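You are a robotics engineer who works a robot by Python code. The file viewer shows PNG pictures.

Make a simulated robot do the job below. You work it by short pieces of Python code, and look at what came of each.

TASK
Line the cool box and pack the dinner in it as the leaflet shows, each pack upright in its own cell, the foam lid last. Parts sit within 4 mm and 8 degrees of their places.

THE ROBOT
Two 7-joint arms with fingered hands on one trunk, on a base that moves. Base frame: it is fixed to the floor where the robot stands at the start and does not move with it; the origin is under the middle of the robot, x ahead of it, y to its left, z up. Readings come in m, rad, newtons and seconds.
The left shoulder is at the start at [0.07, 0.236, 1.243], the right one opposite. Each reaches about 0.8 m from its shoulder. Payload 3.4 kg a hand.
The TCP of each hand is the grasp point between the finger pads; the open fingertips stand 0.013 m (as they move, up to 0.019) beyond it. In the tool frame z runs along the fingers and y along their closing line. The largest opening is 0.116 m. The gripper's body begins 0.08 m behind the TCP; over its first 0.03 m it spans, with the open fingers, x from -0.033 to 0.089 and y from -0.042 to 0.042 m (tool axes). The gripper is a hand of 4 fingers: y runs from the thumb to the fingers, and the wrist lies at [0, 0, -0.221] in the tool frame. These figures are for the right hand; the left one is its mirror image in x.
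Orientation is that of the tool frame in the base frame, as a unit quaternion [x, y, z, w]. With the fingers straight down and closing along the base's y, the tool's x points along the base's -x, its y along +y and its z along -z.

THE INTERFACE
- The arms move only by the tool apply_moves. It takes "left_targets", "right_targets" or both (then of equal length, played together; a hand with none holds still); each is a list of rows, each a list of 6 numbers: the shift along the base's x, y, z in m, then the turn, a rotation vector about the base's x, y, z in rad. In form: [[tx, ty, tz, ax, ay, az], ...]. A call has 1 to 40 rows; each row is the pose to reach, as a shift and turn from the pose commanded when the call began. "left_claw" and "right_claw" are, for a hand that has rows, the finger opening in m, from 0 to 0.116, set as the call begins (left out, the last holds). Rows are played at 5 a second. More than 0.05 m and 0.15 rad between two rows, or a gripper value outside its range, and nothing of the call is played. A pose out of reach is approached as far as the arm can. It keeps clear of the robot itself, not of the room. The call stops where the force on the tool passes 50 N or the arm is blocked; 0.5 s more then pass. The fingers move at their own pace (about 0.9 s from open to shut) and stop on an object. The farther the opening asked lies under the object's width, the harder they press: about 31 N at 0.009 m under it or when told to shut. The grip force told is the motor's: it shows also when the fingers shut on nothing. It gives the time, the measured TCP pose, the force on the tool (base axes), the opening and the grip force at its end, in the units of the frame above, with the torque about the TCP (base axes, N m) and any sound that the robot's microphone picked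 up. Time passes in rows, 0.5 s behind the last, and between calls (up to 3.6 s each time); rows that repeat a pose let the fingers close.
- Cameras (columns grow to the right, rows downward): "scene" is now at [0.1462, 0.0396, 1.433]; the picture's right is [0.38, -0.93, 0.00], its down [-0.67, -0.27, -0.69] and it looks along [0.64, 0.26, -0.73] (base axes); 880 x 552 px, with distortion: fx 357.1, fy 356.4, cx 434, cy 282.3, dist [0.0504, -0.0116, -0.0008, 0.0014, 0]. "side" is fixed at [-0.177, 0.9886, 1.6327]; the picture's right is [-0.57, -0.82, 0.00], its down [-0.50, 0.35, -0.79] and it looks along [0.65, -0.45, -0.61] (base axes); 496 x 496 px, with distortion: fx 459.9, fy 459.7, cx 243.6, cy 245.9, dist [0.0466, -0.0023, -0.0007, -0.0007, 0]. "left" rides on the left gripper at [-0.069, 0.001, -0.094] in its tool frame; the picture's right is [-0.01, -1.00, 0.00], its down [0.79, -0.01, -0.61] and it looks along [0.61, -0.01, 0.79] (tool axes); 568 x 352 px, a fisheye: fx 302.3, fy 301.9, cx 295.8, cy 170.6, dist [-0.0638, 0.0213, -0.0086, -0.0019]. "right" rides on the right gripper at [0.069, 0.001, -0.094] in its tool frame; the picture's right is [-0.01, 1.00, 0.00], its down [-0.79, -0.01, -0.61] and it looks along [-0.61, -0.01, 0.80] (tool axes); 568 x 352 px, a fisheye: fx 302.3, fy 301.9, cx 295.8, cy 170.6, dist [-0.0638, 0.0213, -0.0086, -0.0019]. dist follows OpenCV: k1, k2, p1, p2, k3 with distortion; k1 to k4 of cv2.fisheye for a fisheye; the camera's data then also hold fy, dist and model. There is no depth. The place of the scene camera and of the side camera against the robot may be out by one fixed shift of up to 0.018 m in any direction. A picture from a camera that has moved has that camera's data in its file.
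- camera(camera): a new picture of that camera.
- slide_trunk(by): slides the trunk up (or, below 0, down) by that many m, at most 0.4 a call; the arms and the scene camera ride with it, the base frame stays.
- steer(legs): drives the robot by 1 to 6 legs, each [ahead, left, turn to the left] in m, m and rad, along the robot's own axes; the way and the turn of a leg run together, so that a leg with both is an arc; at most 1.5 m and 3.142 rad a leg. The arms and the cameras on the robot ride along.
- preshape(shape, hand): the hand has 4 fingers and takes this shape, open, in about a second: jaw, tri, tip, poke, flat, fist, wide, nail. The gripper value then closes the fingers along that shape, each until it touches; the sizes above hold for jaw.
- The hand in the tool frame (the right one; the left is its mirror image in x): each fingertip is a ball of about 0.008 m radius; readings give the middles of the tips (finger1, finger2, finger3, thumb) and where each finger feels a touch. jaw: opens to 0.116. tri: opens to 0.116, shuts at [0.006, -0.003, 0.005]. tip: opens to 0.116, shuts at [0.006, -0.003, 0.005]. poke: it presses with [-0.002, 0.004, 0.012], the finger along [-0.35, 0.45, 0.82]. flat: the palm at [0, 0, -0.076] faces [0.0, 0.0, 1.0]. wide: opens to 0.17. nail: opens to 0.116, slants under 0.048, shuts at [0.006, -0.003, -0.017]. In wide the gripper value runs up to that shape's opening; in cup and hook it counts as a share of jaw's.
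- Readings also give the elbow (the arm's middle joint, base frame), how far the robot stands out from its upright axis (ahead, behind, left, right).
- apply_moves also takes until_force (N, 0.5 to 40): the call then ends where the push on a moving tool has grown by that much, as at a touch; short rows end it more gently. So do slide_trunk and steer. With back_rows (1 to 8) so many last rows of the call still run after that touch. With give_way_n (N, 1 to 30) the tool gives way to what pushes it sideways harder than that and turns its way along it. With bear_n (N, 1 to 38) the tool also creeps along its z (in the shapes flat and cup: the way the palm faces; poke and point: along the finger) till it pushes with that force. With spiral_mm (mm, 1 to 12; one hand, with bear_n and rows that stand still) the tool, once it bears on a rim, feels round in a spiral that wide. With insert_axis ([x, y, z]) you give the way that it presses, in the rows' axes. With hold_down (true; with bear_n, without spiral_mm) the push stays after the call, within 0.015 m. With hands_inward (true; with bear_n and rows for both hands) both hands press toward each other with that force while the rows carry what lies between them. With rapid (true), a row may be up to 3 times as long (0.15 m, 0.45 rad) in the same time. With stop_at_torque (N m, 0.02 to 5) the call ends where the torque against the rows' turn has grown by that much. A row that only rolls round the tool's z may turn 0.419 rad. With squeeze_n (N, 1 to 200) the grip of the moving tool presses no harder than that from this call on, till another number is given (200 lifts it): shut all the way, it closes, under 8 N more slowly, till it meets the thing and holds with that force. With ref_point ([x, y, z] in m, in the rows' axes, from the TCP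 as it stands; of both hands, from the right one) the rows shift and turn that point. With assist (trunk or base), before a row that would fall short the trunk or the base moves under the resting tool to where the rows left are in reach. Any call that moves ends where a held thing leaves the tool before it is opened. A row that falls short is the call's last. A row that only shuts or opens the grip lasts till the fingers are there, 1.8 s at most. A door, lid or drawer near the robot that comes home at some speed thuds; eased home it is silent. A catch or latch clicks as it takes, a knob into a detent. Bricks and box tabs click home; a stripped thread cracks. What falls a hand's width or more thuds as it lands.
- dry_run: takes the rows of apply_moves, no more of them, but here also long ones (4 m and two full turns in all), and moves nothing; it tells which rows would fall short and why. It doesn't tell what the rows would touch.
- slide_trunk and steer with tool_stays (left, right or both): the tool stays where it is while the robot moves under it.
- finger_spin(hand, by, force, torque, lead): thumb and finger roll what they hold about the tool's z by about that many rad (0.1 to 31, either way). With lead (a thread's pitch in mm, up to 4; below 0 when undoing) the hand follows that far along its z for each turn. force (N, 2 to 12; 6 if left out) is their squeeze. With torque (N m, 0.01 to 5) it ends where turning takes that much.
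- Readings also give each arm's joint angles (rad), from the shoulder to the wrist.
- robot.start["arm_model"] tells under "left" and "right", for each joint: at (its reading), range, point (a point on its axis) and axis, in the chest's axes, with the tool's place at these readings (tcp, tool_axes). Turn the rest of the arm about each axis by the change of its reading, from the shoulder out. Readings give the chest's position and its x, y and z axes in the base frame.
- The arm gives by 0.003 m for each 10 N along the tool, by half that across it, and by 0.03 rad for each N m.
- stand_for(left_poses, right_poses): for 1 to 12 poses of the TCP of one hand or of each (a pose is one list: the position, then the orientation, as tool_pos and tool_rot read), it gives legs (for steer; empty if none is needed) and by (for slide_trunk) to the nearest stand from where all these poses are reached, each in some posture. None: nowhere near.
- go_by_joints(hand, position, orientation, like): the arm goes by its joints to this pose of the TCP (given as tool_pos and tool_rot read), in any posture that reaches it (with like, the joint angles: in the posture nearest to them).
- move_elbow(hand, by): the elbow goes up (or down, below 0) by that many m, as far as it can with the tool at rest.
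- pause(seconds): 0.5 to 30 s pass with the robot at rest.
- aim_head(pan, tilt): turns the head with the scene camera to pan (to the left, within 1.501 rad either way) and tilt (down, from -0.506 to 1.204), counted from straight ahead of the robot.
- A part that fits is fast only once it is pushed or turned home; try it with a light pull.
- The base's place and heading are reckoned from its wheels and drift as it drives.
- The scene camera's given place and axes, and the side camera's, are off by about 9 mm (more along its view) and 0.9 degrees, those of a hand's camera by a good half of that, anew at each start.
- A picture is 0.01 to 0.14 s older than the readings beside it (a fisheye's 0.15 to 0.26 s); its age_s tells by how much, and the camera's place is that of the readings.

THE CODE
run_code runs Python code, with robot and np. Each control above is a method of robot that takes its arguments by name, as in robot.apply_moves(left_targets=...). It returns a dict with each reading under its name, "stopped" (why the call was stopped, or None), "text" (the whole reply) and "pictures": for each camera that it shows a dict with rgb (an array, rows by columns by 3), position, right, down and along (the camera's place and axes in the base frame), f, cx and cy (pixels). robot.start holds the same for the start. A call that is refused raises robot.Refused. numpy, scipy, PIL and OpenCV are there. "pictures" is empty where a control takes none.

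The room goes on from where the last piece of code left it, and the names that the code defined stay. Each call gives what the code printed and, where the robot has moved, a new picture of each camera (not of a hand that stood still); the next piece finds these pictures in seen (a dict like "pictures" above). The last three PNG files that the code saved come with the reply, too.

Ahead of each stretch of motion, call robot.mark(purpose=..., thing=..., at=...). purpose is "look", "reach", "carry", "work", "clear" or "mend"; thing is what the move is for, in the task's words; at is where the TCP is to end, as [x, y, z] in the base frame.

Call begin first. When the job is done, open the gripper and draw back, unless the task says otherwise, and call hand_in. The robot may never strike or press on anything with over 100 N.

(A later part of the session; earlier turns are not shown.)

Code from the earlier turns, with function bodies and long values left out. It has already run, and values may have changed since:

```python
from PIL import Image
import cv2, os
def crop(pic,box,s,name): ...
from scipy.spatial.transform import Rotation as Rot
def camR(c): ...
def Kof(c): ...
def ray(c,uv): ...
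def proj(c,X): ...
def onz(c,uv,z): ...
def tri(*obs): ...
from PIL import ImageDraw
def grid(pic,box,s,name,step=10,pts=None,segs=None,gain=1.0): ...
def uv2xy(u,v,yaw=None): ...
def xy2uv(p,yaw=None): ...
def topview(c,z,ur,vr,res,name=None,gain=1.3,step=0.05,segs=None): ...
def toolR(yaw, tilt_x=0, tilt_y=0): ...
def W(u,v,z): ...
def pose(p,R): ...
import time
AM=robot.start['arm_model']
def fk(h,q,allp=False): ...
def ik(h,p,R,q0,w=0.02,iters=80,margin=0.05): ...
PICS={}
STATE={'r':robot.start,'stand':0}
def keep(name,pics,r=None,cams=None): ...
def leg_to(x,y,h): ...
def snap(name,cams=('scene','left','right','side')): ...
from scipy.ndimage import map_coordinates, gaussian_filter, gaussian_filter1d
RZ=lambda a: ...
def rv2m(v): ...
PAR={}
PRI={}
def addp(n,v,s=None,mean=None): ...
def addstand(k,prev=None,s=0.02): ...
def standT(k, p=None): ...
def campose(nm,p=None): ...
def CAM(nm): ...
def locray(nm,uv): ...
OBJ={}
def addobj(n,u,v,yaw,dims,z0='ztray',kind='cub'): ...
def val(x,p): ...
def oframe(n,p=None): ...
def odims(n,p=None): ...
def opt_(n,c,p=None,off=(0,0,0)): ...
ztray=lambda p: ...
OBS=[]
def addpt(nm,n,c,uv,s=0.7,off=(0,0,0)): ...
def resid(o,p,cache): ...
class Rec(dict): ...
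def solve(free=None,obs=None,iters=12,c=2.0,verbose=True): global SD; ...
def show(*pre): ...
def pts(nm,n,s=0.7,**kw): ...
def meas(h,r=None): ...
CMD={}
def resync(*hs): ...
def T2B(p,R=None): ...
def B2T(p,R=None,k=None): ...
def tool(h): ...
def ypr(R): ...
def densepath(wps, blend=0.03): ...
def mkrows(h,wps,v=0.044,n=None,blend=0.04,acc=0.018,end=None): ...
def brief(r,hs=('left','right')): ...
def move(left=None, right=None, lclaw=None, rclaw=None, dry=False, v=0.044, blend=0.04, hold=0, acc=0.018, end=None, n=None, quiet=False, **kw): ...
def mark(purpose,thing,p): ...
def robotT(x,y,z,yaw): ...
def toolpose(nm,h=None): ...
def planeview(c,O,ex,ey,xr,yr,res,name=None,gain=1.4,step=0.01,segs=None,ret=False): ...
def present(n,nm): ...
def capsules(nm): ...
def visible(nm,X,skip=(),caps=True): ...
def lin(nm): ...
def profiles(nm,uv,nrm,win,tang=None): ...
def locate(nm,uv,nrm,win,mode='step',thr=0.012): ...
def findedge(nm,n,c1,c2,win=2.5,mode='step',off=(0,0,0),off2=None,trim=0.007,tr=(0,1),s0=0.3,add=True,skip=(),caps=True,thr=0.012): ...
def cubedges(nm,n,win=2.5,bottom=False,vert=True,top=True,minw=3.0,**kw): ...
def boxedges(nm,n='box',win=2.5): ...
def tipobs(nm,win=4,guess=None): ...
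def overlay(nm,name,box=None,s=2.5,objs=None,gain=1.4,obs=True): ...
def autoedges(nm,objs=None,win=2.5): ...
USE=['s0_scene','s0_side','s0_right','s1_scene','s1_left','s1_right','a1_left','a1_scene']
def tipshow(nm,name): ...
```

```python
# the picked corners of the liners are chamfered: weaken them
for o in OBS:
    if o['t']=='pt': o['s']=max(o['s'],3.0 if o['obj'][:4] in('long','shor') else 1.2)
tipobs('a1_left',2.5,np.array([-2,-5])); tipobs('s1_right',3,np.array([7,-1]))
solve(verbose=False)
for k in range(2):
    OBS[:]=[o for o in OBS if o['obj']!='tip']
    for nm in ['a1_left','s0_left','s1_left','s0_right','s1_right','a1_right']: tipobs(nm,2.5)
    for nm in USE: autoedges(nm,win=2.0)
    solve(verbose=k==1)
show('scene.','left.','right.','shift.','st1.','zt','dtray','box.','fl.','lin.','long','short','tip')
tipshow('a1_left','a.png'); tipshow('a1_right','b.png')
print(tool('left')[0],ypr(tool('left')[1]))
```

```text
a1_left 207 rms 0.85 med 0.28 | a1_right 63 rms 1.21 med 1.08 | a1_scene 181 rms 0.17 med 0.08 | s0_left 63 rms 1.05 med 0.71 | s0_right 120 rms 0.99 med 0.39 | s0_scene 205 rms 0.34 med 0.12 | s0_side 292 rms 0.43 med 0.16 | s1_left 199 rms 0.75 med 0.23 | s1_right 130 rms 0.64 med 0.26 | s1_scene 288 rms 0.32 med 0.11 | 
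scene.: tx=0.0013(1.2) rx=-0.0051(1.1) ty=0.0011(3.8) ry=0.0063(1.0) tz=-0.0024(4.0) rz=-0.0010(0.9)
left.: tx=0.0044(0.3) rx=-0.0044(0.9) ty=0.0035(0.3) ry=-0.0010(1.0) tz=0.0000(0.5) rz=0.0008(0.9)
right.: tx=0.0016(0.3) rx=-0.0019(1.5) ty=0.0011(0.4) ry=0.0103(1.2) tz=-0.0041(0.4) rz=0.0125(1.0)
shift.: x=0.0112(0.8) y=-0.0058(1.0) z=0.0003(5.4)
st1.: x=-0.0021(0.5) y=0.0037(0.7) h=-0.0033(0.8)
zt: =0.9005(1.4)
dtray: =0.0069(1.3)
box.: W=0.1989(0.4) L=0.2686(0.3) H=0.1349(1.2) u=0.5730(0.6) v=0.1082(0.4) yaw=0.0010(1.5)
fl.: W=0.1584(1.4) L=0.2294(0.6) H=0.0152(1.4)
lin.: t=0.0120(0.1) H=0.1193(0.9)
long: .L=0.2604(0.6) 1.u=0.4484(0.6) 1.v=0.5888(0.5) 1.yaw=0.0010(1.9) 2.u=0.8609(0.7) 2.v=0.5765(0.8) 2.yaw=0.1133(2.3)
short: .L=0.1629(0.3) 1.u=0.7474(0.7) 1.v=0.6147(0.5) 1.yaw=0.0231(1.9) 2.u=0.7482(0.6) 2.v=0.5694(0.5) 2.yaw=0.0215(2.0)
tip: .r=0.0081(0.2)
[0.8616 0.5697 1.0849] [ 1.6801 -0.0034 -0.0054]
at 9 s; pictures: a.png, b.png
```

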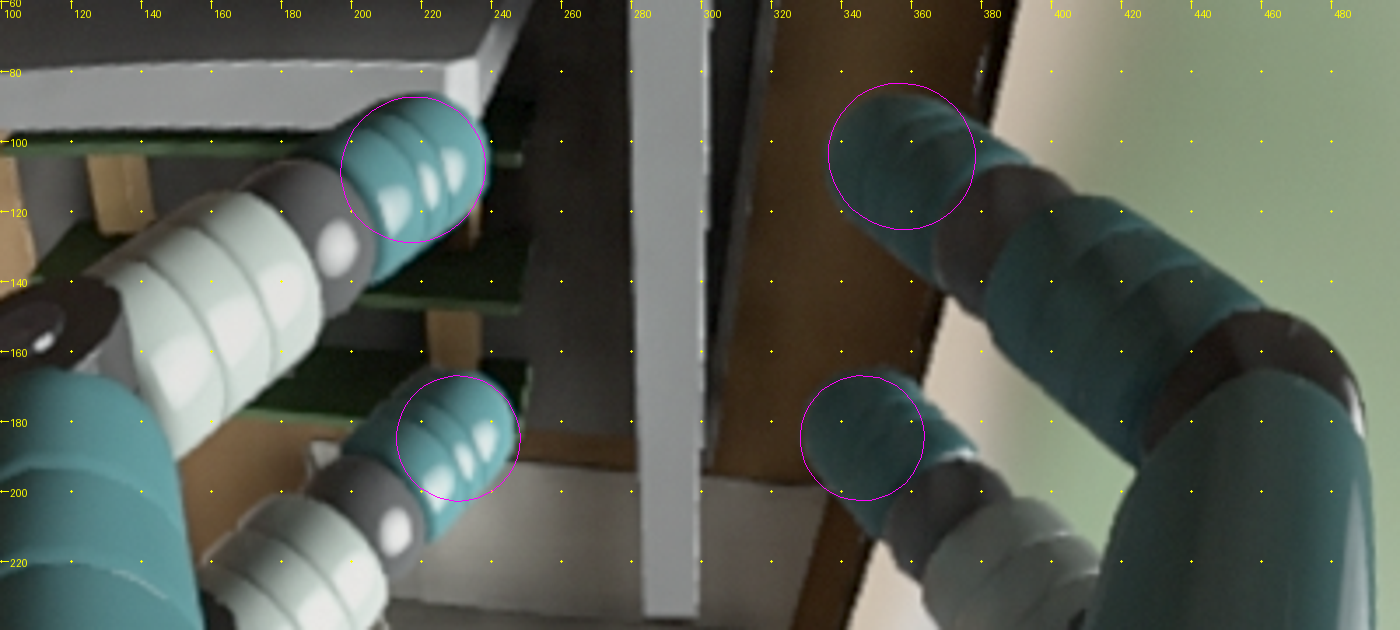

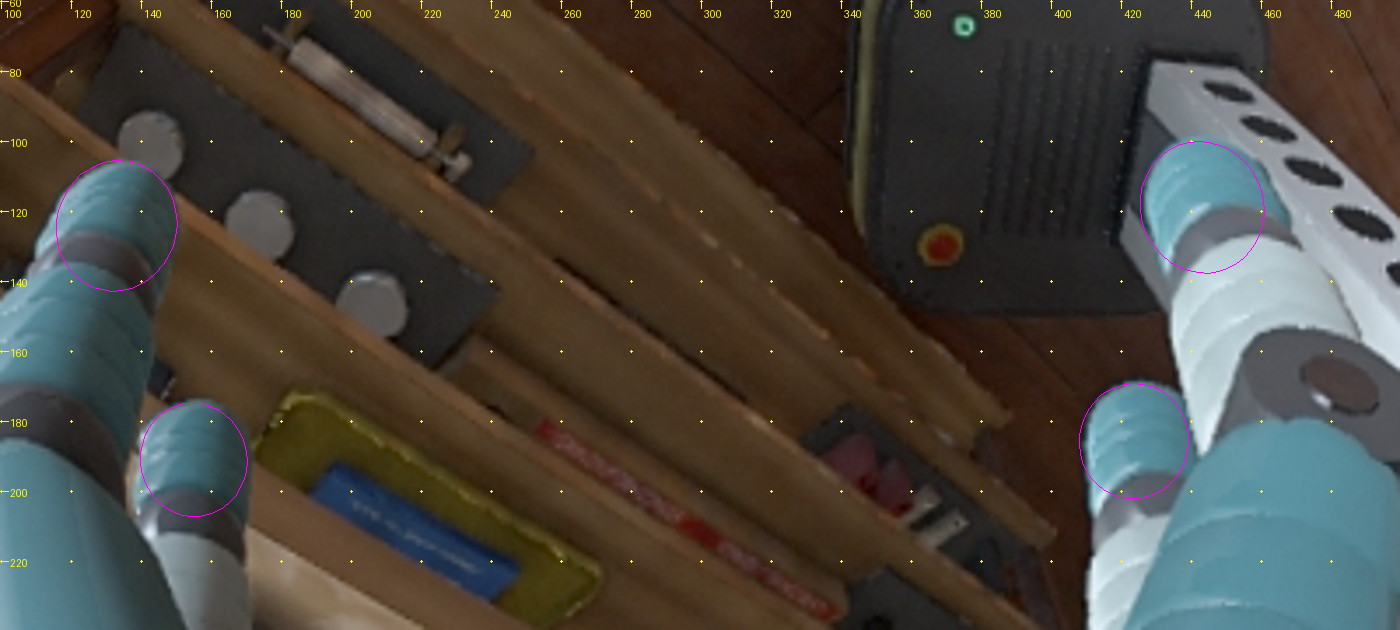

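```python
def ztop(n): return opt_(n,(0,0,1))[2]
g=opt_('long2',(0,0,1),off=(0,-0.001,-0.004)); Rg=toolR(PAR['long2.yaw']+np.pi/2)
mark('reach','long foam liner',g)
r=move(left=[(g+[0,0,0.03],Rg),(g,Rg)],lclaw=0.028,v=0.025,acc=0.012,end=0.008)
def grip(h,width,sq=None):
    kw={h+'_targets':[[0]*6],h+'_claw':width}
    if sq: kw['squeeze_n']=sq
    r=robot.apply_moves(**kw); STATE['r']=r; brief(r,[h]); print(' tips',r[h+'_fingertips']); return r
if not r['stopped'] and np.linalg.norm(r['left_ft_force'])<3:
    r=grip('left',0.0,16)
snap('g1',('left','scene','side'))
overlay('g1_left','a.png')
```

```text
t=10.3 stopped=None
 left uvz=[0.8591 0.5763 1.0224] ypr=[ 1.6818 -0.0062 -0.0051] F=[0.2, 0.1, 0.1] M=[-0.01, 0.0, -0.01] open=0.0278 grip=0.0 q=[-0.81  2.    0.04  0.74 -0.74  1.32  0.14] 
 chest z 1.2436 | left joints allow a turn about the tool's z of: [3.142, -2.967]
t=11.7 stopped=None
 left uvz=[0.8595 0.5761 1.0224] ypr=[ 1.6801 -0.0031 -0.0025] F=[-0.2, -0.3, 0.7] M=[0.02, 0.0, -0.01] open=0.0081 grip=16.0 q=[-0.81  2.    0.04  0.74 -0.74  1.32  0.14] 
 chest z 1.2436 | left_mean force: [0.02, -0.14, -0.2] ; left_touch: [[-0.0185, 0.0056, 0.0047], [0.0191, 0.0076, 0.0042], [0.0176, -0.0043, 0.0041], [-0.0189, -0.0062, 0.0036]] ; right_mean force: [0.02, -0.06, -0.13] ; left joints allow a turn about the tool's z of: [3.142, -2.967]
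 tips [[-0.0188, 0.0113, 0.005], [0.0194, 0.0128, 0.0039], [0.0189, -0.0099, 0.0044], [-0.019, -0.0107, 0.0043]]
at 12 s; pictures: scene, left, side, a.png
```

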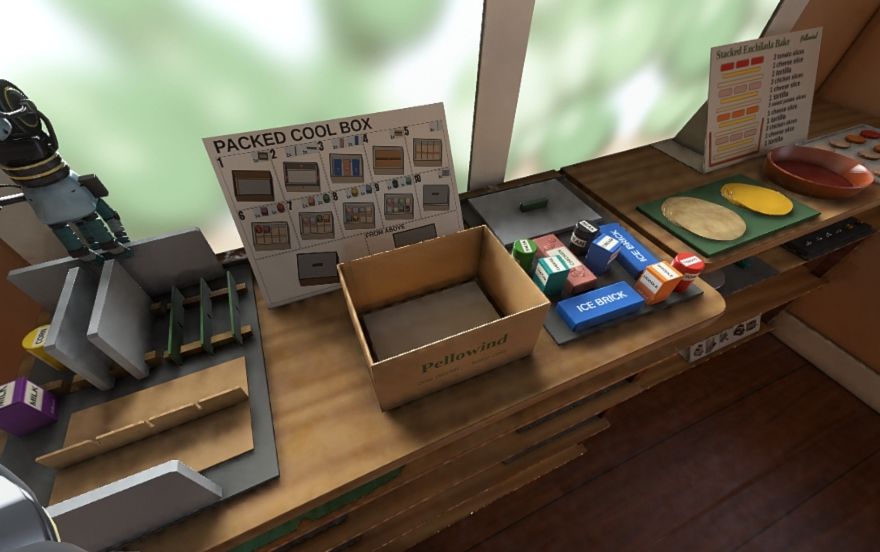

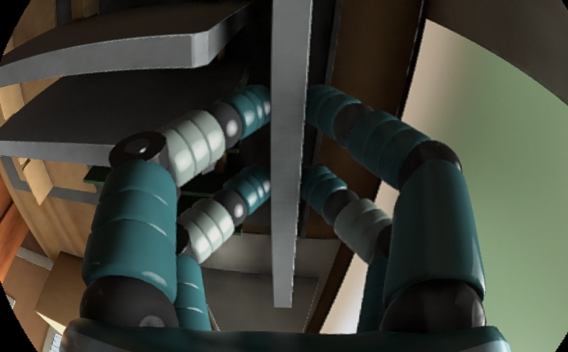

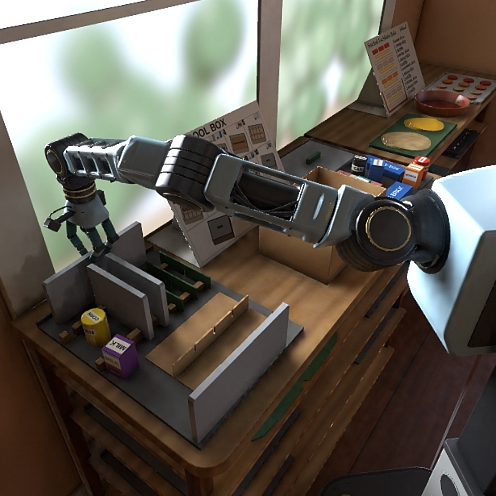

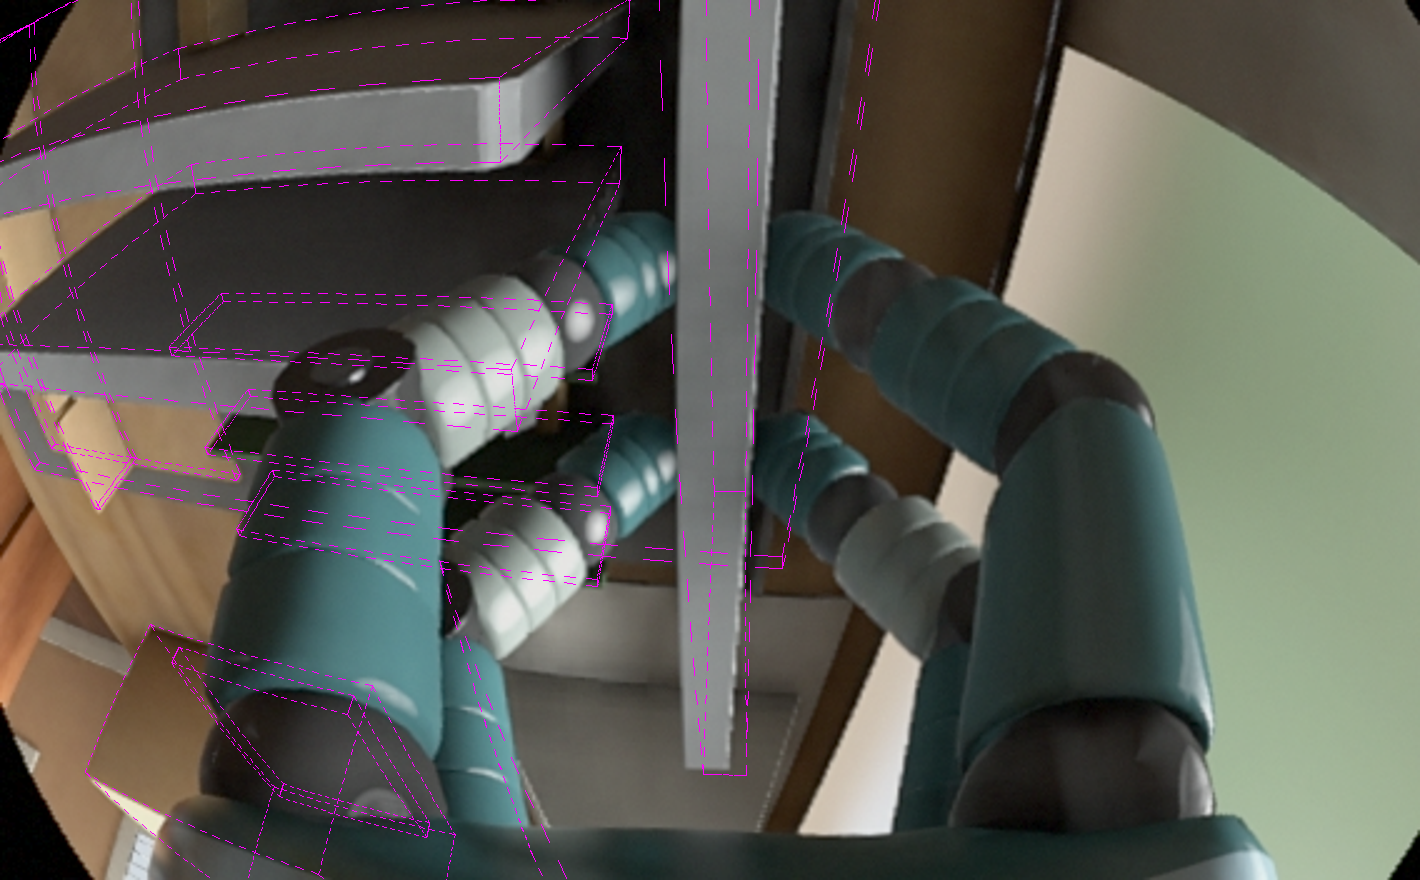

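```python
OBJ['long2']['t1']=11.0
hov=opt_('box',(1,0,1),off=(-0.0125,0,0)); hov[2]=ztop('box')+0.012+PAR['lin.H']-0.004
mark('carry','long foam liner',hov)
def trunk(by,**kw):
    r=robot.slide_trunk(by=by,**kw); dz=r['chest position'][2]-STATE['r']['chest position'][2]; STATE['r']=r
    for h in CMD:
        if kw.get('tool_stays') not in(h,'both'): CMD[h]=(CMD[h][0]+[0,0,by],CMD[h][1])
        if np.linalg.norm(CMD[h][0]-meas(h)[0])>0.005: resync(h)
    brief(r); return r
r=trunk(0.15)
snap('l1',('left','scene','side'))
Rb=toolR(PAR['box.yaw']+np.pi/2+0.04)
p0=tool('left')[0]
LW=[(np.array([0.67,0.52,p0[2]]),Rb),(hov+[0,0.08,0.01],Rb),(hov,Rb)]
move(left=LW,dry=True,blend=0.12)
print(r['left_fingertips'])
```

```text
t=14.1 stopped=None
 left uvz=[0.8602 0.5767 1.1729] ypr=[ 1.6801 -0.0034 -0.0054] F=[0.0, -0.3, 0.2] M=[0.02, 0.01, 0.04] open=0.0082 grip=16.4 q=[-0.8   2.01  0.02  0.74 -0.74  1.31  0.14]
 right uvz=[ 0.1396 -0.1904  1.2304] ypr=[0.7874 0.0058 0.0014] F=[0.3, 0.4, 0.6] M=[0.05, 0.01, 0.06] open=0.1160 grip=0.1 q=[ 2.24  1.38 -2.11  2.01 -1.4   1.63  0.61] 
 chest z 1.3925 | left_touch: [[-0.0182, 0.006, 0.0049], [0.0188, 0.0083, 0.0039], [0.0175, -0.0035, 0.0042], [-0.0186, -0.0058, 0.0045]]
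16 rows: left hand would fall short: row 16 (row 16: joint 1, 2 at its end (1 is at the shoulder); short by 0.009 m and 0.0 rad; another posture of the arm reaches the last pose; with assist the robot looks for a place from which the rows are in reach)
left fingertips at the last pose, as now bent (base frame): [[0.584, 0.309, 1.158], [0.595, 0.272, 1.159], [0.615, 0.28, 1.159], [0.605, 0.316, 1.159]]
[[-0.0188, 0.0113, 0.005], [0.0194, 0.0128, 0.0039], [0.02, -0.0094, 0.0044], [-0.019, -0.0107, 0.0043]]
at 14 s; pictures: scene, right, left, side
```

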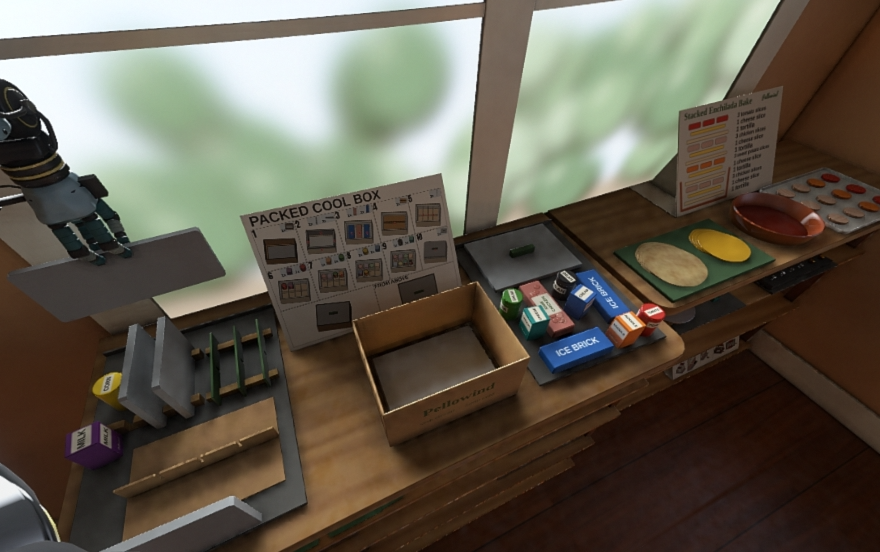

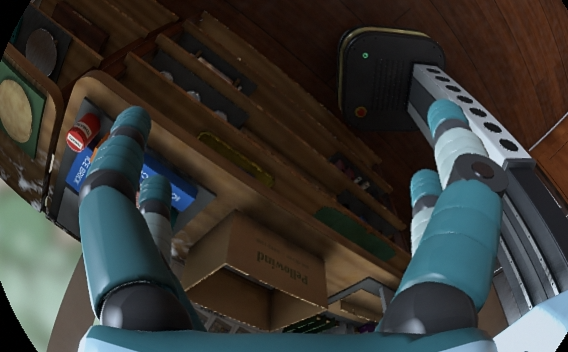

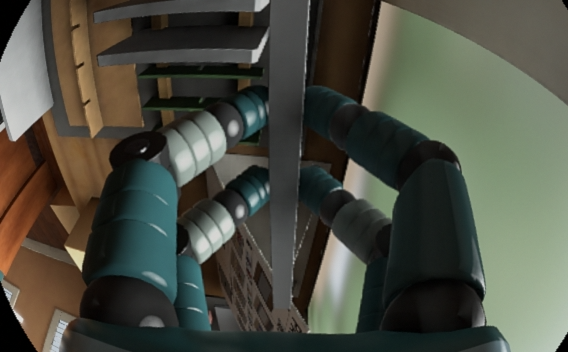

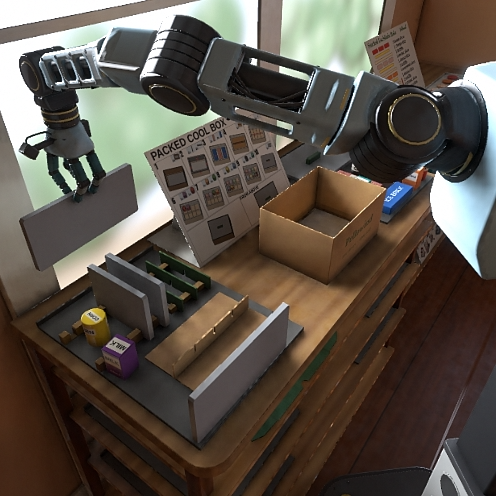

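```python
def chestT(stand=None,zs=None):
    if stand is None:
        r=STATE['r']; p,R=B2T(r['chest position'],Rot.from_matrix(np.array(r['chest axes']).T)); return p,R.as_matrix()
    u,v,hd=stand; return np.array([u,v,zs]),RZ(hd)
def allik(h,p,R,ch,n=25,margin=0.08,seed=0,b2=True):
    cp,cR=ch; pl=cR.T@(np.array(p)-cp); Rl=cR.T@R.as_matrix(); rng=np.array(AM[h]['range']); rs=np.random.RandomState(seed); out=[]
    for i in range(n):
        q0=rs.uniform(rng[:,0],rng[:,1])
        if b2: q0[:6]=[rs.uniform(1,2.8),rs.uniform(-.2,1.2),rs.uniform(-2.3,-0.7),1.2,rs.uniform(-1.4,0),1.5]
        q,e=ik(h,pl,Rl,q0,margin=margin,iters=40)
        if e<1e-3: out.append(q)
    return np.array(out)
def marg(h,q): rng=np.array(AM[h]['range']); return np.minimum(q-rng[:,0],rng[:,1]-q).min(-1)
ch=chestT(); print(ch[0])
t0=time.time()
for nm,p,yw in [('hover',hov,np.pi/2),('back low',hov-[0,0,0.11],np.pi/2),('shortR hov',[.573,-.018,1.165],np.pi),('shortR hov0',[.573,-.018,1.165],0),('shortL hov',[.573,.234,1.165],np.pi),('shortL hov0',[.573,.234,1.165],0),('pick',[.748,.615,1.023],np.pi),('pick0',[.748,.615,1.023],0)]:
    Q=allik('left',p,toolR(yw),ch,12); 
    print(nm,len(Q),(Q[np.argmax(marg('left',Q))].round(2),marg('left',Q).max().round(2)) if len(Q) else '')
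print(time.time()-t0)
```

```text
[0.0981 0.3418 1.3925]
hover 10 (array([ 1.7 ,  0.66, -1.81,  1.29, -1.43,  1.45,  1.39]), np.float64(0.56))
back low 10 (array([ 1.46,  0.61, -1.78,  1.19, -1.55,  1.28,  1.37]), np.float64(0.73))
shortR hov 7 (array([ 1.94, -0.01, -2.46,  0.89, -0.67,  1.22,  2.9 ]), np.float64(0.1))
shortR hov0 12 (array([ 1.72,  0.15, -1.92,  0.89, -1.24,  1.42, -0.1 ]), np.float64(0.55))
shortL hov 0 
shortL hov0 11 (array([ 1.99,  1.13, -2.06,  2.06, -1.47,  1.39,  0.09]), np.float64(0.45))
pick 12 (array([ 1.11,  1.75, -1.71,  1.35, -1.34,  1.02,  1.89]), np.float64(0.82))
pick0 11 (array([ 1.  ,  1.74, -1.62,  1.35, -1.31,  1.  , -1.26]), np.float64(0.82))
1.337651014328003
at 14 s; pictures: none, as the robot has not moved
```

```python
def fkT(h,q,ch=None,allp=False):
    cp,cR=ch or chestT(); o=fk(h,q,True)
    return (cp+cR@o[0],cR@o[1])+((cp+o[2]@cR.T,) if allp else ())
corn=np.array([[x,0,z] for x in np.linspace(-.13,.13,7) for z in(0,.115)]+[[-.089,0,-.094]])
def clear(X):
    d1=X[:,2]-1.036; d1=np.where(X[:,0]<0.36,1,d1)
    ul=0.745+(np.minimum(X[:,2],1.162)-0.9)*0.568
    d2=np.maximum.reduce([(ul-X[:,0])*0.87,X[:,1]-0.382,X[:,2]-1.162]); d3=0.94-X[:,0]
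    return d1.min(),d2.min(),d3.min()
def jpath(q0,q1,pr=False):
    out=[];ps=[];tl=[]
    for t in np.linspace(0,1,21):
        p,R=fkT('left',q0+(q1-q0)*t,ch); out.append(clear(p+corn@R.T)); ps.append(p); tl.append(np.arccos(-R[2,2]))
        if pr and round(t*20)%2==0: print(round(t,2),p,np.round(out[-1],3),round(tl[-1],2))
    ps=np.array(ps); return np.min(out,0).round(3),round(min(ps[0,2],ps[-1,2])-ps[:,2].min(),3),round(max(tl),2),round(np.linalg.norm(np.diff(ps,axis=0),axis=1).sum(),2)
qn=np.array(STATE['r']['left_joint angles'])
for goal in [hov+[0,0,0.02],hov+[-0.04,0.1,0.04],np.array([.68,.35,1.2]),np.array([.70,.45,1.2])]:
    Q=allik('left',goal,Rb,ch,30); Q=Q[(Q[:,0]>0.8)&(Q[:,2]<0)&(Q[:,5]>0)]; Q=Q[np.argsort(Q[:,2])]
    print(goal)
    for q in Q[::3]: print('  ',q.round(2),jpath(qn,q))
```

```text
[0.66   0.1083 1.1826]
code21:14: RuntimeWarning: invalid value encountered in arccos
  p,R=fkT('left',q0+(q1-q0)*t,ch); out.append(clear(p+corn@R.T)); ps.append(p); tl.append(np.arccos(-R[2,2]))
   [ 2.11  0.45 -2.48  1.29 -0.86  1.17  1.28] (array([-0.185, -0.01 ,  0.066]), np.float64(0.208), np.float64(nan), np.float64(0.87))
   [ 2.02  0.53 -2.29  1.29 -1.04  1.26  1.35] (array([-0.173, -0.015,  0.066]), np.float64(0.197), np.float64(nan), np.float64(0.83))
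   [ 1.9   0.61 -2.07  1.29 -1.22  1.36  1.4 ] (array([-0.16 , -0.005,  0.067]), np.float64(0.185), np.float64(nan), np.float64(0.8))
   [ 1.84  0.63 -1.97  1.29 -1.29  1.41  1.41] (array([-0.155, -0.005,  0.067]), np.float64(0.181), np.float64(nan), np.float64(0.79))
   [ 1.76  0.65 -1.84  1.29 -1.38  1.47  1.43] (array([-0.148, -0.005,  0.067]), np.float64(0.177), np.float64(nan), np.float64(0.78))
   [ 1.7   0.66 -1.74  1.29 -1.45  1.51  1.44] (array([-0.144, -0.004,  0.068]), np.float64(0.174), np.float64(nan), np.float64(0.78))
   [ 1.64  0.67 -1.65  1.29 -1.51  1.56  1.44] (array([-0.14 , -0.002,  0.068]), np.float64(0.172), np.float64(nan), np.float64(0.77))
   [ 1.49  0.66 -1.41  1.29 -1.66  1.66  1.44] (array([-0.134,  0.004,  0.068]), np.float64(0.169), np.float64(nan), np.float64(0.76))
[0.62   0.2083 1.2026]
   [ 2.36  0.85 -2.48  1.82 -1.13  1.23  1.48] (array([-0.125,  0.003,  0.068]), np.float64(0.138), np.float64(nan), np.float64(0.69))
   [ 2.27  0.92 -2.34  1.82 -1.22  1.31  1.51] (array([-0.113,  0.012,  0.068]), np.float64(0.129), np.float64(nan), np.float64(0.66))
   [ 2.08  1.   -2.09  1.82 -1.33  1.42  1.55] (array([-0.097,  0.019,  0.068]), np.float64(0.117), np.float64(nan), np.float64(0.62))
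   [ 1.95  1.03 -1.94  1.82 -1.39  1.49  1.56] (array([-0.088,  0.021,  0.068]), np.float64(0.111), np.float64(nan), np.float64(0.6))
   [ 1.85  1.05 -1.81  1.82 -1.44  1.54  1.57] (array([-0.082,  0.023,  0.068]), np.float64(0.107), np.float64(nan), np.float64(0.59))
   [ 1.72  1.06 -1.66  1.82 -1.49  1.6   1.58] (array([-0.075,  0.027,  0.068]), np.float64(0.103), np.float64(nan), np.float64(0.58))
   [ 1.61  1.06 -1.53  1.82 -1.53  1.64  1.58] (array([-0.071,  0.03 ,  0.068]), np.float64(0.1), np.float64(nan), np.float64(0.58))
   [ 1.47  1.05 -1.35  1.82 -1.59  1.71  1.58] (array([-0.066,  0.035,  0.068]), np.float64(0.098), np.float64(nan), np.float64(0.57))
[0.68 0.35 1.2 ]
   [ 2.51  1.45 -2.49  1.89 -1.47  1.56  1.21] (array([-0.051,  0.049,  0.068]), np.float64(0.069), np.float64(nan), np.float64(0.46))
   [ 2.35  1.47 -2.31  1.89 -1.49  1.59  1.21] (array([-0.043,  0.052,  0.068]), np.float64(0.063), np.float64(nan), np.float64(0.45))
   [ 2.22  1.48 -2.16  1.89 -1.5   1.6   1.21] (array([-0.036,  0.053,  0.068]), np.float64(0.058), np.float64(nan), np.float64(0.43))
   [ 1.96  1.49 -1.89  1.89 -1.52  1.63  1.22] (array([-0.027,  0.051,  0.068]), np.float64(0.049), np.float64(nan), np.float64(0.41))
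   [ 1.87  1.49 -1.79  1.89 -1.53  1.63  1.22] (array([-0.023,  0.049,  0.068]), np.float64(0.047), np.float64(nan), np.float64(0.4))
   [ 1.75  1.49 -1.67  1.89 -1.53  1.64  1.22] (array([-0.02 ,  0.047,  0.068]), np.float64(0.044), np.float64(nan), np.float64(0.39))
   [ 1.54  1.49 -1.45  1.89 -1.54  1.66  1.22] (array([-0.014,  0.048,  0.068]), np.float64(0.039), np.float64(nan), np.float64(0.37))
   [ 1.39  1.49 -1.29  1.89 -1.55  1.67  1.22] (array([-0.011,  0.049,  0.068]), np.float64(0.037), np.float64(nan), np.float64(0.36))
[0.7  0.45 1.2 ]
   [ 2.64  1.84 -2.37  1.87 -1.73  1.87  0.93] (array([0.008, 0.064, 0.068]), np.float64(0.017), np.float64(nan), np.float64(0.42))
   [ 2.42  1.8  -2.21  1.87 -1.68  1.81  0.94] (array([0.011, 0.064, 0.068]), np.float64(0.013), np.float64(nan), np.float64(0.38))
   [ 2.22  1.77 -2.04  1.87 -1.64  1.76  0.94] (array([0.015, 0.064, 0.068]), np.float64(0.01), np.float64(nan), np.float64(0.35))
   [ 2.07  1.76 -1.92  1.87 -1.61  1.74  0.94] (array([0.017, 0.064, 0.068]), np.float64(0.007), np.float64(nan), np.float64(0.33))
   [ 1.94  1.75 -1.81  1.87 -1.59  1.71  0.94] (array([0.02 , 0.064, 0.068]), np.float64(0.005), np.float64(nan), np.float64(0.31))
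   [ 1.75  1.75 -1.64  1.87 -1.57  1.68  0.94] (array([0.022, 0.064, 0.068]), np.float64(0.002), np.float64(nan), np.float64(0.29))
   [ 1.43  1.75 -1.36  1.87 -1.52  1.63  0.94] (array([0.023, 0.064, 0.068]), np.float64(0.0), np.float64(nan), np.float64(0.26))
   [ 1.12  1.77 -1.1   1.87 -1.48  1.58  0.94] (array([0.023, 0.057, 0.068]), np.float64(0.0), np.float64(nan), np.float64(0.23))
at 14 s; pictures: none, as the robot has not moved
```

```python
goal=np.array([.70,.45,1.21])
cp,cR=ch
q,e=ik('left',cR.T@(goal-cp),cR.T@Rb.as_matrix(),[1.6,1.75,-1.5,1.87,-1.55,1.66,0.94]); print(q,e)
print(jpath(qn,q,True))
pb,Rbb=T2B(goal,Rb)
r=robot.go_by_joints(hand='left',position=pb.tolist(),orientation=Rbb.as_quat().tolist(),like=q.tolist()); STATE['r']=r; brief(r,['left'])
CMD['left']=(pb,Rbb)
snap('m1',('left','scene','side','right'))
move(left=[(hov+[0,0.08,0.012],Rb),(hov,Rb)],dry=True,blend=0.1)
print(r['left_fingertips'])
```

```text
[ 1.6089  1.7418 -1.4855  1.8649 -1.5409  1.6896  0.9449] 0.0001354897204667956
0.0 [0.8581 0.5751 1.1739] [0.023 0.064 0.068] nan
0.1 [0.8388 0.5879 1.1891] [0.037 0.078 0.081] 0.03
0.2 [0.817  0.5968 1.1961] [0.044 0.087 0.097] 0.06
0.3 [0.7945 0.5996 1.1965] [0.044 0.09  0.116] 0.1
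0.4 [0.773  0.595  1.1926] [0.041 0.084 0.136] 0.13
0.5 [0.7537 0.5827 1.1871] [0.036 0.071 0.155] 0.16
0.6 [0.7373 0.5635 1.1825] [0.033 0.082 0.174] 0.17
0.7 [0.7241 0.5387 1.1812] [0.032 0.096 0.192] 0.17
0.8 [0.7139 0.5103 1.1847] [0.034 0.109 0.208] 0.14
0.9 [0.7061 0.4801 1.1942] [0.043 0.121 0.222] 0.08
1.0 [0.6999 0.4501 1.21  ] [0.059 0.131 0.235] nan
(array([0.023, 0.064, 0.068]), np.float64(0.0), np.float64(nan), np.float64(0.27))
t=18.5 stopped=None
 left uvz=[0.6997 0.4497 1.2089] ypr=[ 1.6125 -0.0016 -0.0012] F=[-0.4, -0.3, 0.7] M=[-0.04, -0.04, -0.01] open=0.0082 grip=15.9 q=[ 1.39  1.75 -1.28  1.87 -1.51  1.67  0.95] 
 chest z 1.3893 | left_touch: [[-0.0184, 0.0058, 0.0053], [0.0193, 0.0084, 0.0046], [0.0182, -0.0046, 0.0042], [-0.019, -0.0058, 0.0041]]
10 rows: every row is in reach
left fingertips at the last pose, as now bent (base frame): [[0.585, 0.309, 1.158], [0.596, 0.272, 1.159], [0.618, 0.28, 1.159], [0.606, 0.316, 1.159]]
[[-0.0188, 0.0113, 0.005], [0.0194, 0.0128, 0.0039], [0.0197, -0.0096, 0.0046], [-0.019, -0.0107, 0.0043]]
at 18 s; pictures: scene, left, side
```

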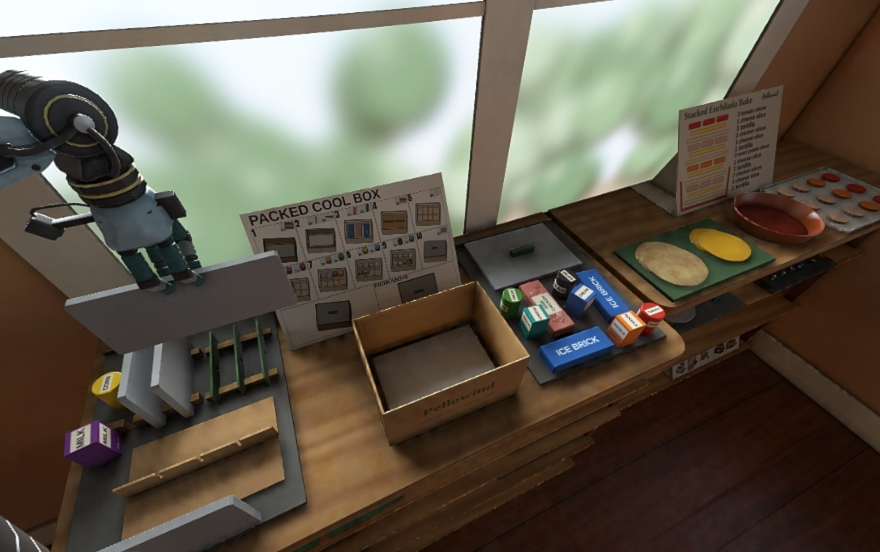

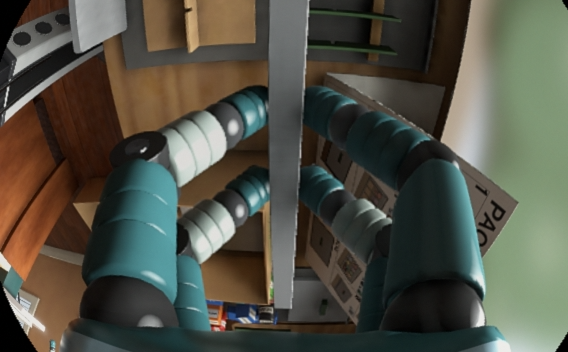

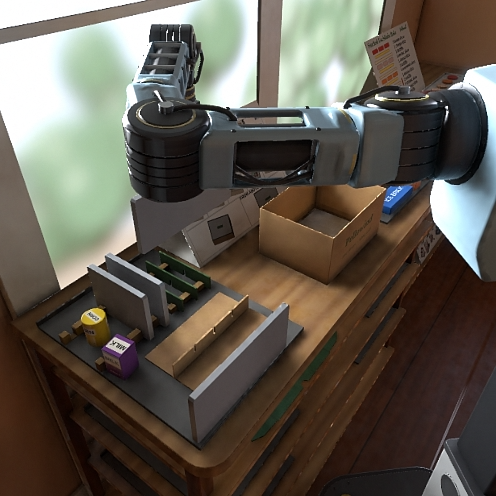

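```python
HELD={}
def mkheld(name,src,h,r=None,st=(0.002,0.002,0.002),sr=(0.03,0.03,0.05)):
    # the object src was taken by hand h with the readings r
    p,R=B2T(*meas(h,r)); Ro,to=oframe(src); m=R.as_matrix()
    HELD[name]=dict(h=h,src=src,Rrel=m.T@Ro,tcp=Ro.T@(p-to))
    for a,s1,s2 in zip('xyz',st,sr): addp(f'{name}.d{a}',0,s1); addp(f'{name}.a{a}',0,s2)
def inhand(name,p=None):
    p=p or PAR; H=HELD[name]; Rr=H['Rrel']@rv2m([p[f'{name}.a{a}'] for a in 'xyz'])
    return Rr,Rr@(-H['tcp']+[p[f'{name}.d{a}'] for a in 'xyz'])
def heldat(name,tag):
    H=HELD[name]; c=[v for k,v in PICS.items() if k.startswith(tag+'_')][0]; pb,Rb_=meas(H['h'],c['r']); Rb_=Rb_.as_matrix(); k=c['stand']
    def fr(p):
        Rs,ts=standT(k,p); Rr,tr=inhand(name,p); return Rs@Rb_@Rr,Rs@(pb+Rb_@tr)+ts
    n=name+'@'+tag; o=dict(OBJ[H['src']]); o.update(frame=fr,t0=c['r']['clock'],t1=c['r']['clock']); OBJ[n]=o
    for sub,so in list(OBJ.items()):
        if so.get('parent')==H['src']:
            o2=dict(so); o2.pop('parent'); o2.update(frame=(lambda p,so=so:(lambda R,t:(R,t+R@so['poff'](p)))(*fr(p))),t0=o['t0'],t1=o['t1']); OBJ[sub+'@'+name+tag]=o2
    return n
def toolfor(name,Ro,to):
    Rr,tr=inhand(name); R=np.array(Ro)@Rr.T; return np.array(to)-R@tr,Rot.from_matrix(R)
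def heldnow(name):
    p,R=tool(HELD[name]['h']); Rr,tr=inhand(name); m=R.as_matrix(); return m@Rr,p+m@tr
def picfree(nm,st=0.0003,sr=0.0012):
    for a in 'xyz': addp(f'{nm}.t{a}',0,st); addp(f'{nm}.r{a}',0,sr)
mkheld('H1','long2','left',PICS['g1_left']['r']); PAR['H1.az']=-0.04
for tag in['l1','m1']: heldat('H1',tag)
for nm in PICS:
    if PICS[nm]['cam']!='side': picfree(nm)
NEW=['l1_scene','l1_side','l1_left','m1_scene','m1_left','m1_right','m1_side','g1_left']
overlay('l1_scene','a.png',(0,190,330,440),4); overlay('l1_side','b.png',(0,130,200,330),5); overlay('m1_left','c.png')
```

```text
at 18 s; pictures: a.png, b.png, c.png
```

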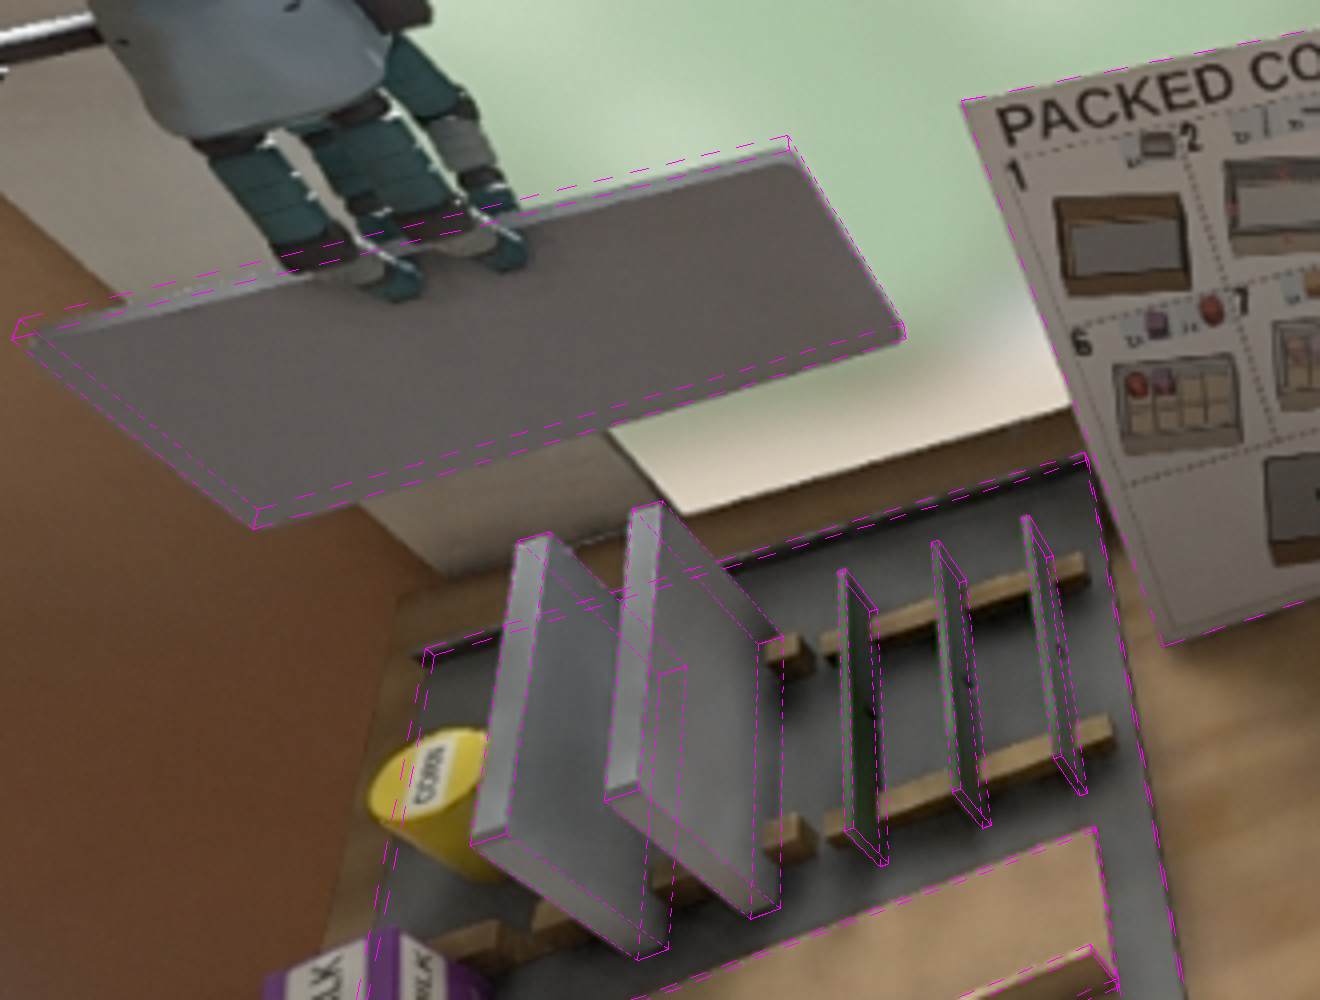

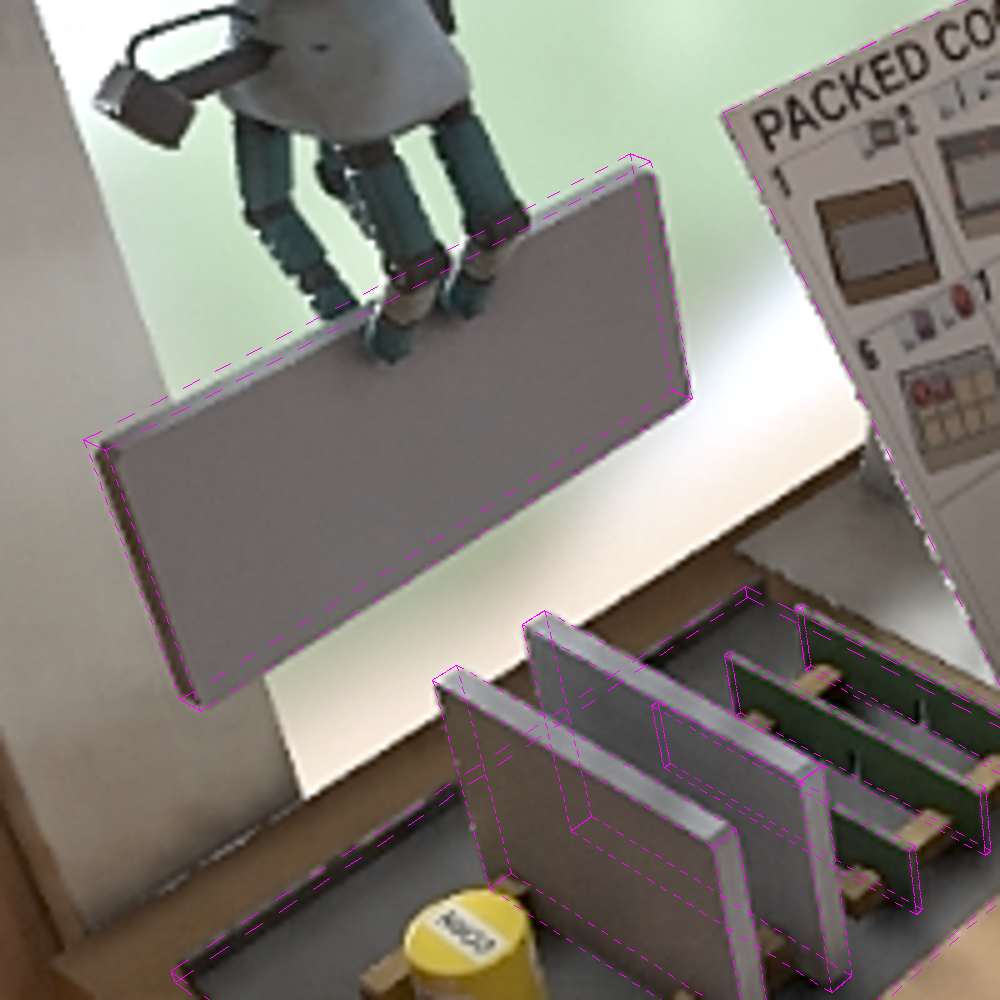

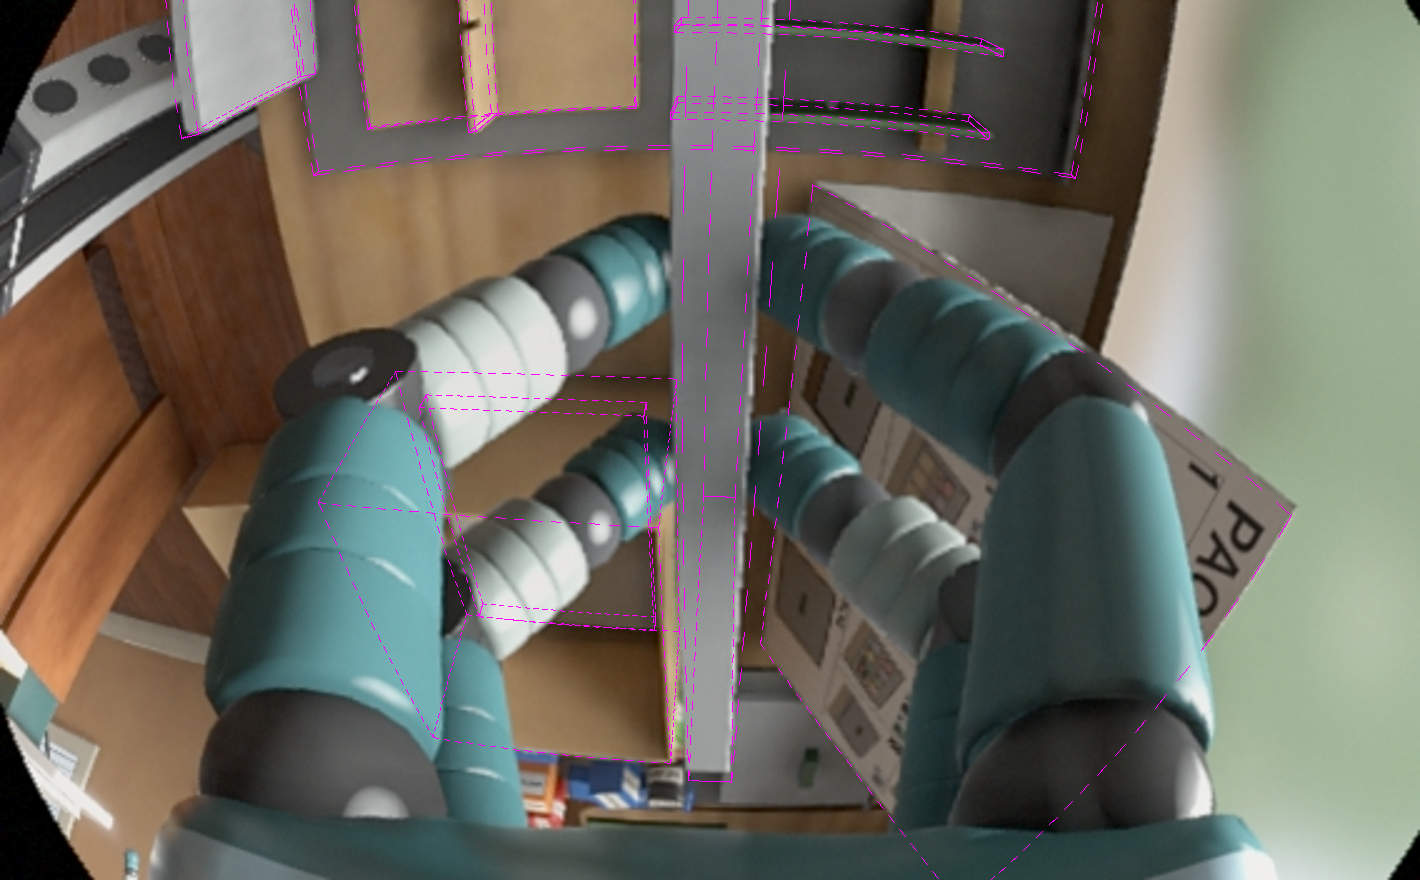

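```python
addp('long.t',.011,.003); addp('long.H',.117,.01); addp('short.t',.012,.003); addp('short.H',.119,.01)
for n in OBJ:
    if n.startswith('long') or n.startswith('H1@'): OBJ[n]['dims']=('long.t','long.L','long.H')
    if n.startswith('short'): OBJ[n]['dims']=('short.L','short.t','short.H')
    if n.startswith('H1@'): OBJ[n]['kw']=dict(bottom=True)
PRI['H1.dz']=(0,0.004)
OBJ['long2']['t1']=10.5
USE+=NEW
t0=time.time()
for it,w in enumerate([4,2.0]):
    for nm in USE: autoedges(nm,win=w if nm in NEW else 2)
    solve(iters=5,verbose=it==1)
print(time.time()-t0)
show('scene.','left.','right.','shift.','st1.','zt','dtray','box.','fl.','long','short','H1.','sh.','rib','div.')
overlay('m1_scene','a.png',(40,220,330,400),4.5,objs=['H1@m1']); overlay('l1_side','b.png',(0,130,200,330),5,objs=['H1@l1']); overlay('m1_left','c.png')
```

```text
a1_left 203 rms 0.82 med 0.22 | a1_right 63 rms 1.14 med 0.98 | a1_scene 180 rms 0.15 med 0.08 | g1_left 77 rms 0.27 med 0.13 | l1_left 96 rms 0.32 med 0.18 | l1_scene 194 rms 0.19 med 0.09 | l1_side 203 rms 0.19 med 0.11 | m1_left 100 rms 0.37 med 0.15 | m1_right 54 rms 0.34 med 0.18 | m1_scene 204 rms 0.25 med 0.10 | m1_side 184 rms 0.17 med 0.10 | s0_left 63 rms 1.08 med 0.76 | s0_right 120 rms 0.98 med 0.33 | s0_scene 204 rms 0.32 med 0.11 | s0_side 290 rms 0.42 med 0.13 | s1_left 203 rms 0.69 med 0.20 | s1_right 131 rms 0.65 med 0.21 | s1_scene 288 rms 0.31 med 0.10 | 
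62.728623151779175
scene.: tx=0.0037(2.2) rx=-0.0021(1.0) ty=0.0004(3.9) ry=0.0056(1.0) tz=-0.0017(4.1) rz=-0.0002(0.9)
left.: tx=0.0043(0.2) rx=-0.0044(0.9) ty=0.0036(0.3) ry=-0.0014(1.0) tz=0.0001(0.5) rz=0.0015(1.0)
right.: tx=0.0017(0.3) rx=-0.0032(1.2) ty=0.0010(0.3) ry=0.0095(1.2) tz=-0.0039(0.4) rz=0.0135(1.1)
shift.: x=0.0095(2.0) y=-0.0042(2.1) z=-0.0006(5.4)
st1.: x=-0.0016(0.8) y=0.0049(1.0) h=-0.0031(1.4)
zt: =0.8998(1.3)
dtray: =0.0075(1.2)
box.: W=0.1997(0.3) L=0.2694(0.3) H=0.1346(1.2) u=0.5752(0.8) v=0.1086(0.7) yaw=0.0004(1.6)
fl.: W=0.1587(0.8) L=0.2298(0.4) H=0.0150(1.2)
long: .L=0.2603(0.4) 1.u=0.4500(1.1) 1.v=0.5897(0.8) 1.yaw=0.0021(1.9) 2.u=0.8628(1.1) 2.v=0.5779(1.1) 2.yaw=0.1094(2.5) .t=0.0118(0.1) .H=0.1177(0.7)
short: .L=0.1636(0.3) 1.u=0.7493(1.1) 1.v=0.6153(0.9) 1.yaw=0.0238(1.8) 2.u=0.7501(1.1) 2.v=0.5702(0.9) 2.yaw=0.0242(1.9) .t=0.0119(0.1) .H=0.1201(0.7)
H1.: dx=-0.0021(0.3) ax=0.0006(2.9) dy=-0.0001(0.4) ay=-0.0117(5.7) dz=-0.0000(0.8) az=-0.0371(1.4)
sh.: W=0.1597(0.4) L=0.2300(0.4) t=0.0039(0.6)
rib: .H=0.0342(0.3) .t=0.0041(0.5)
div.: L=0.1589(0.9) H=0.0384(0.7) t=0.0038(0.2)
at 18 s; pictures: a.png, b.png, c.png
```

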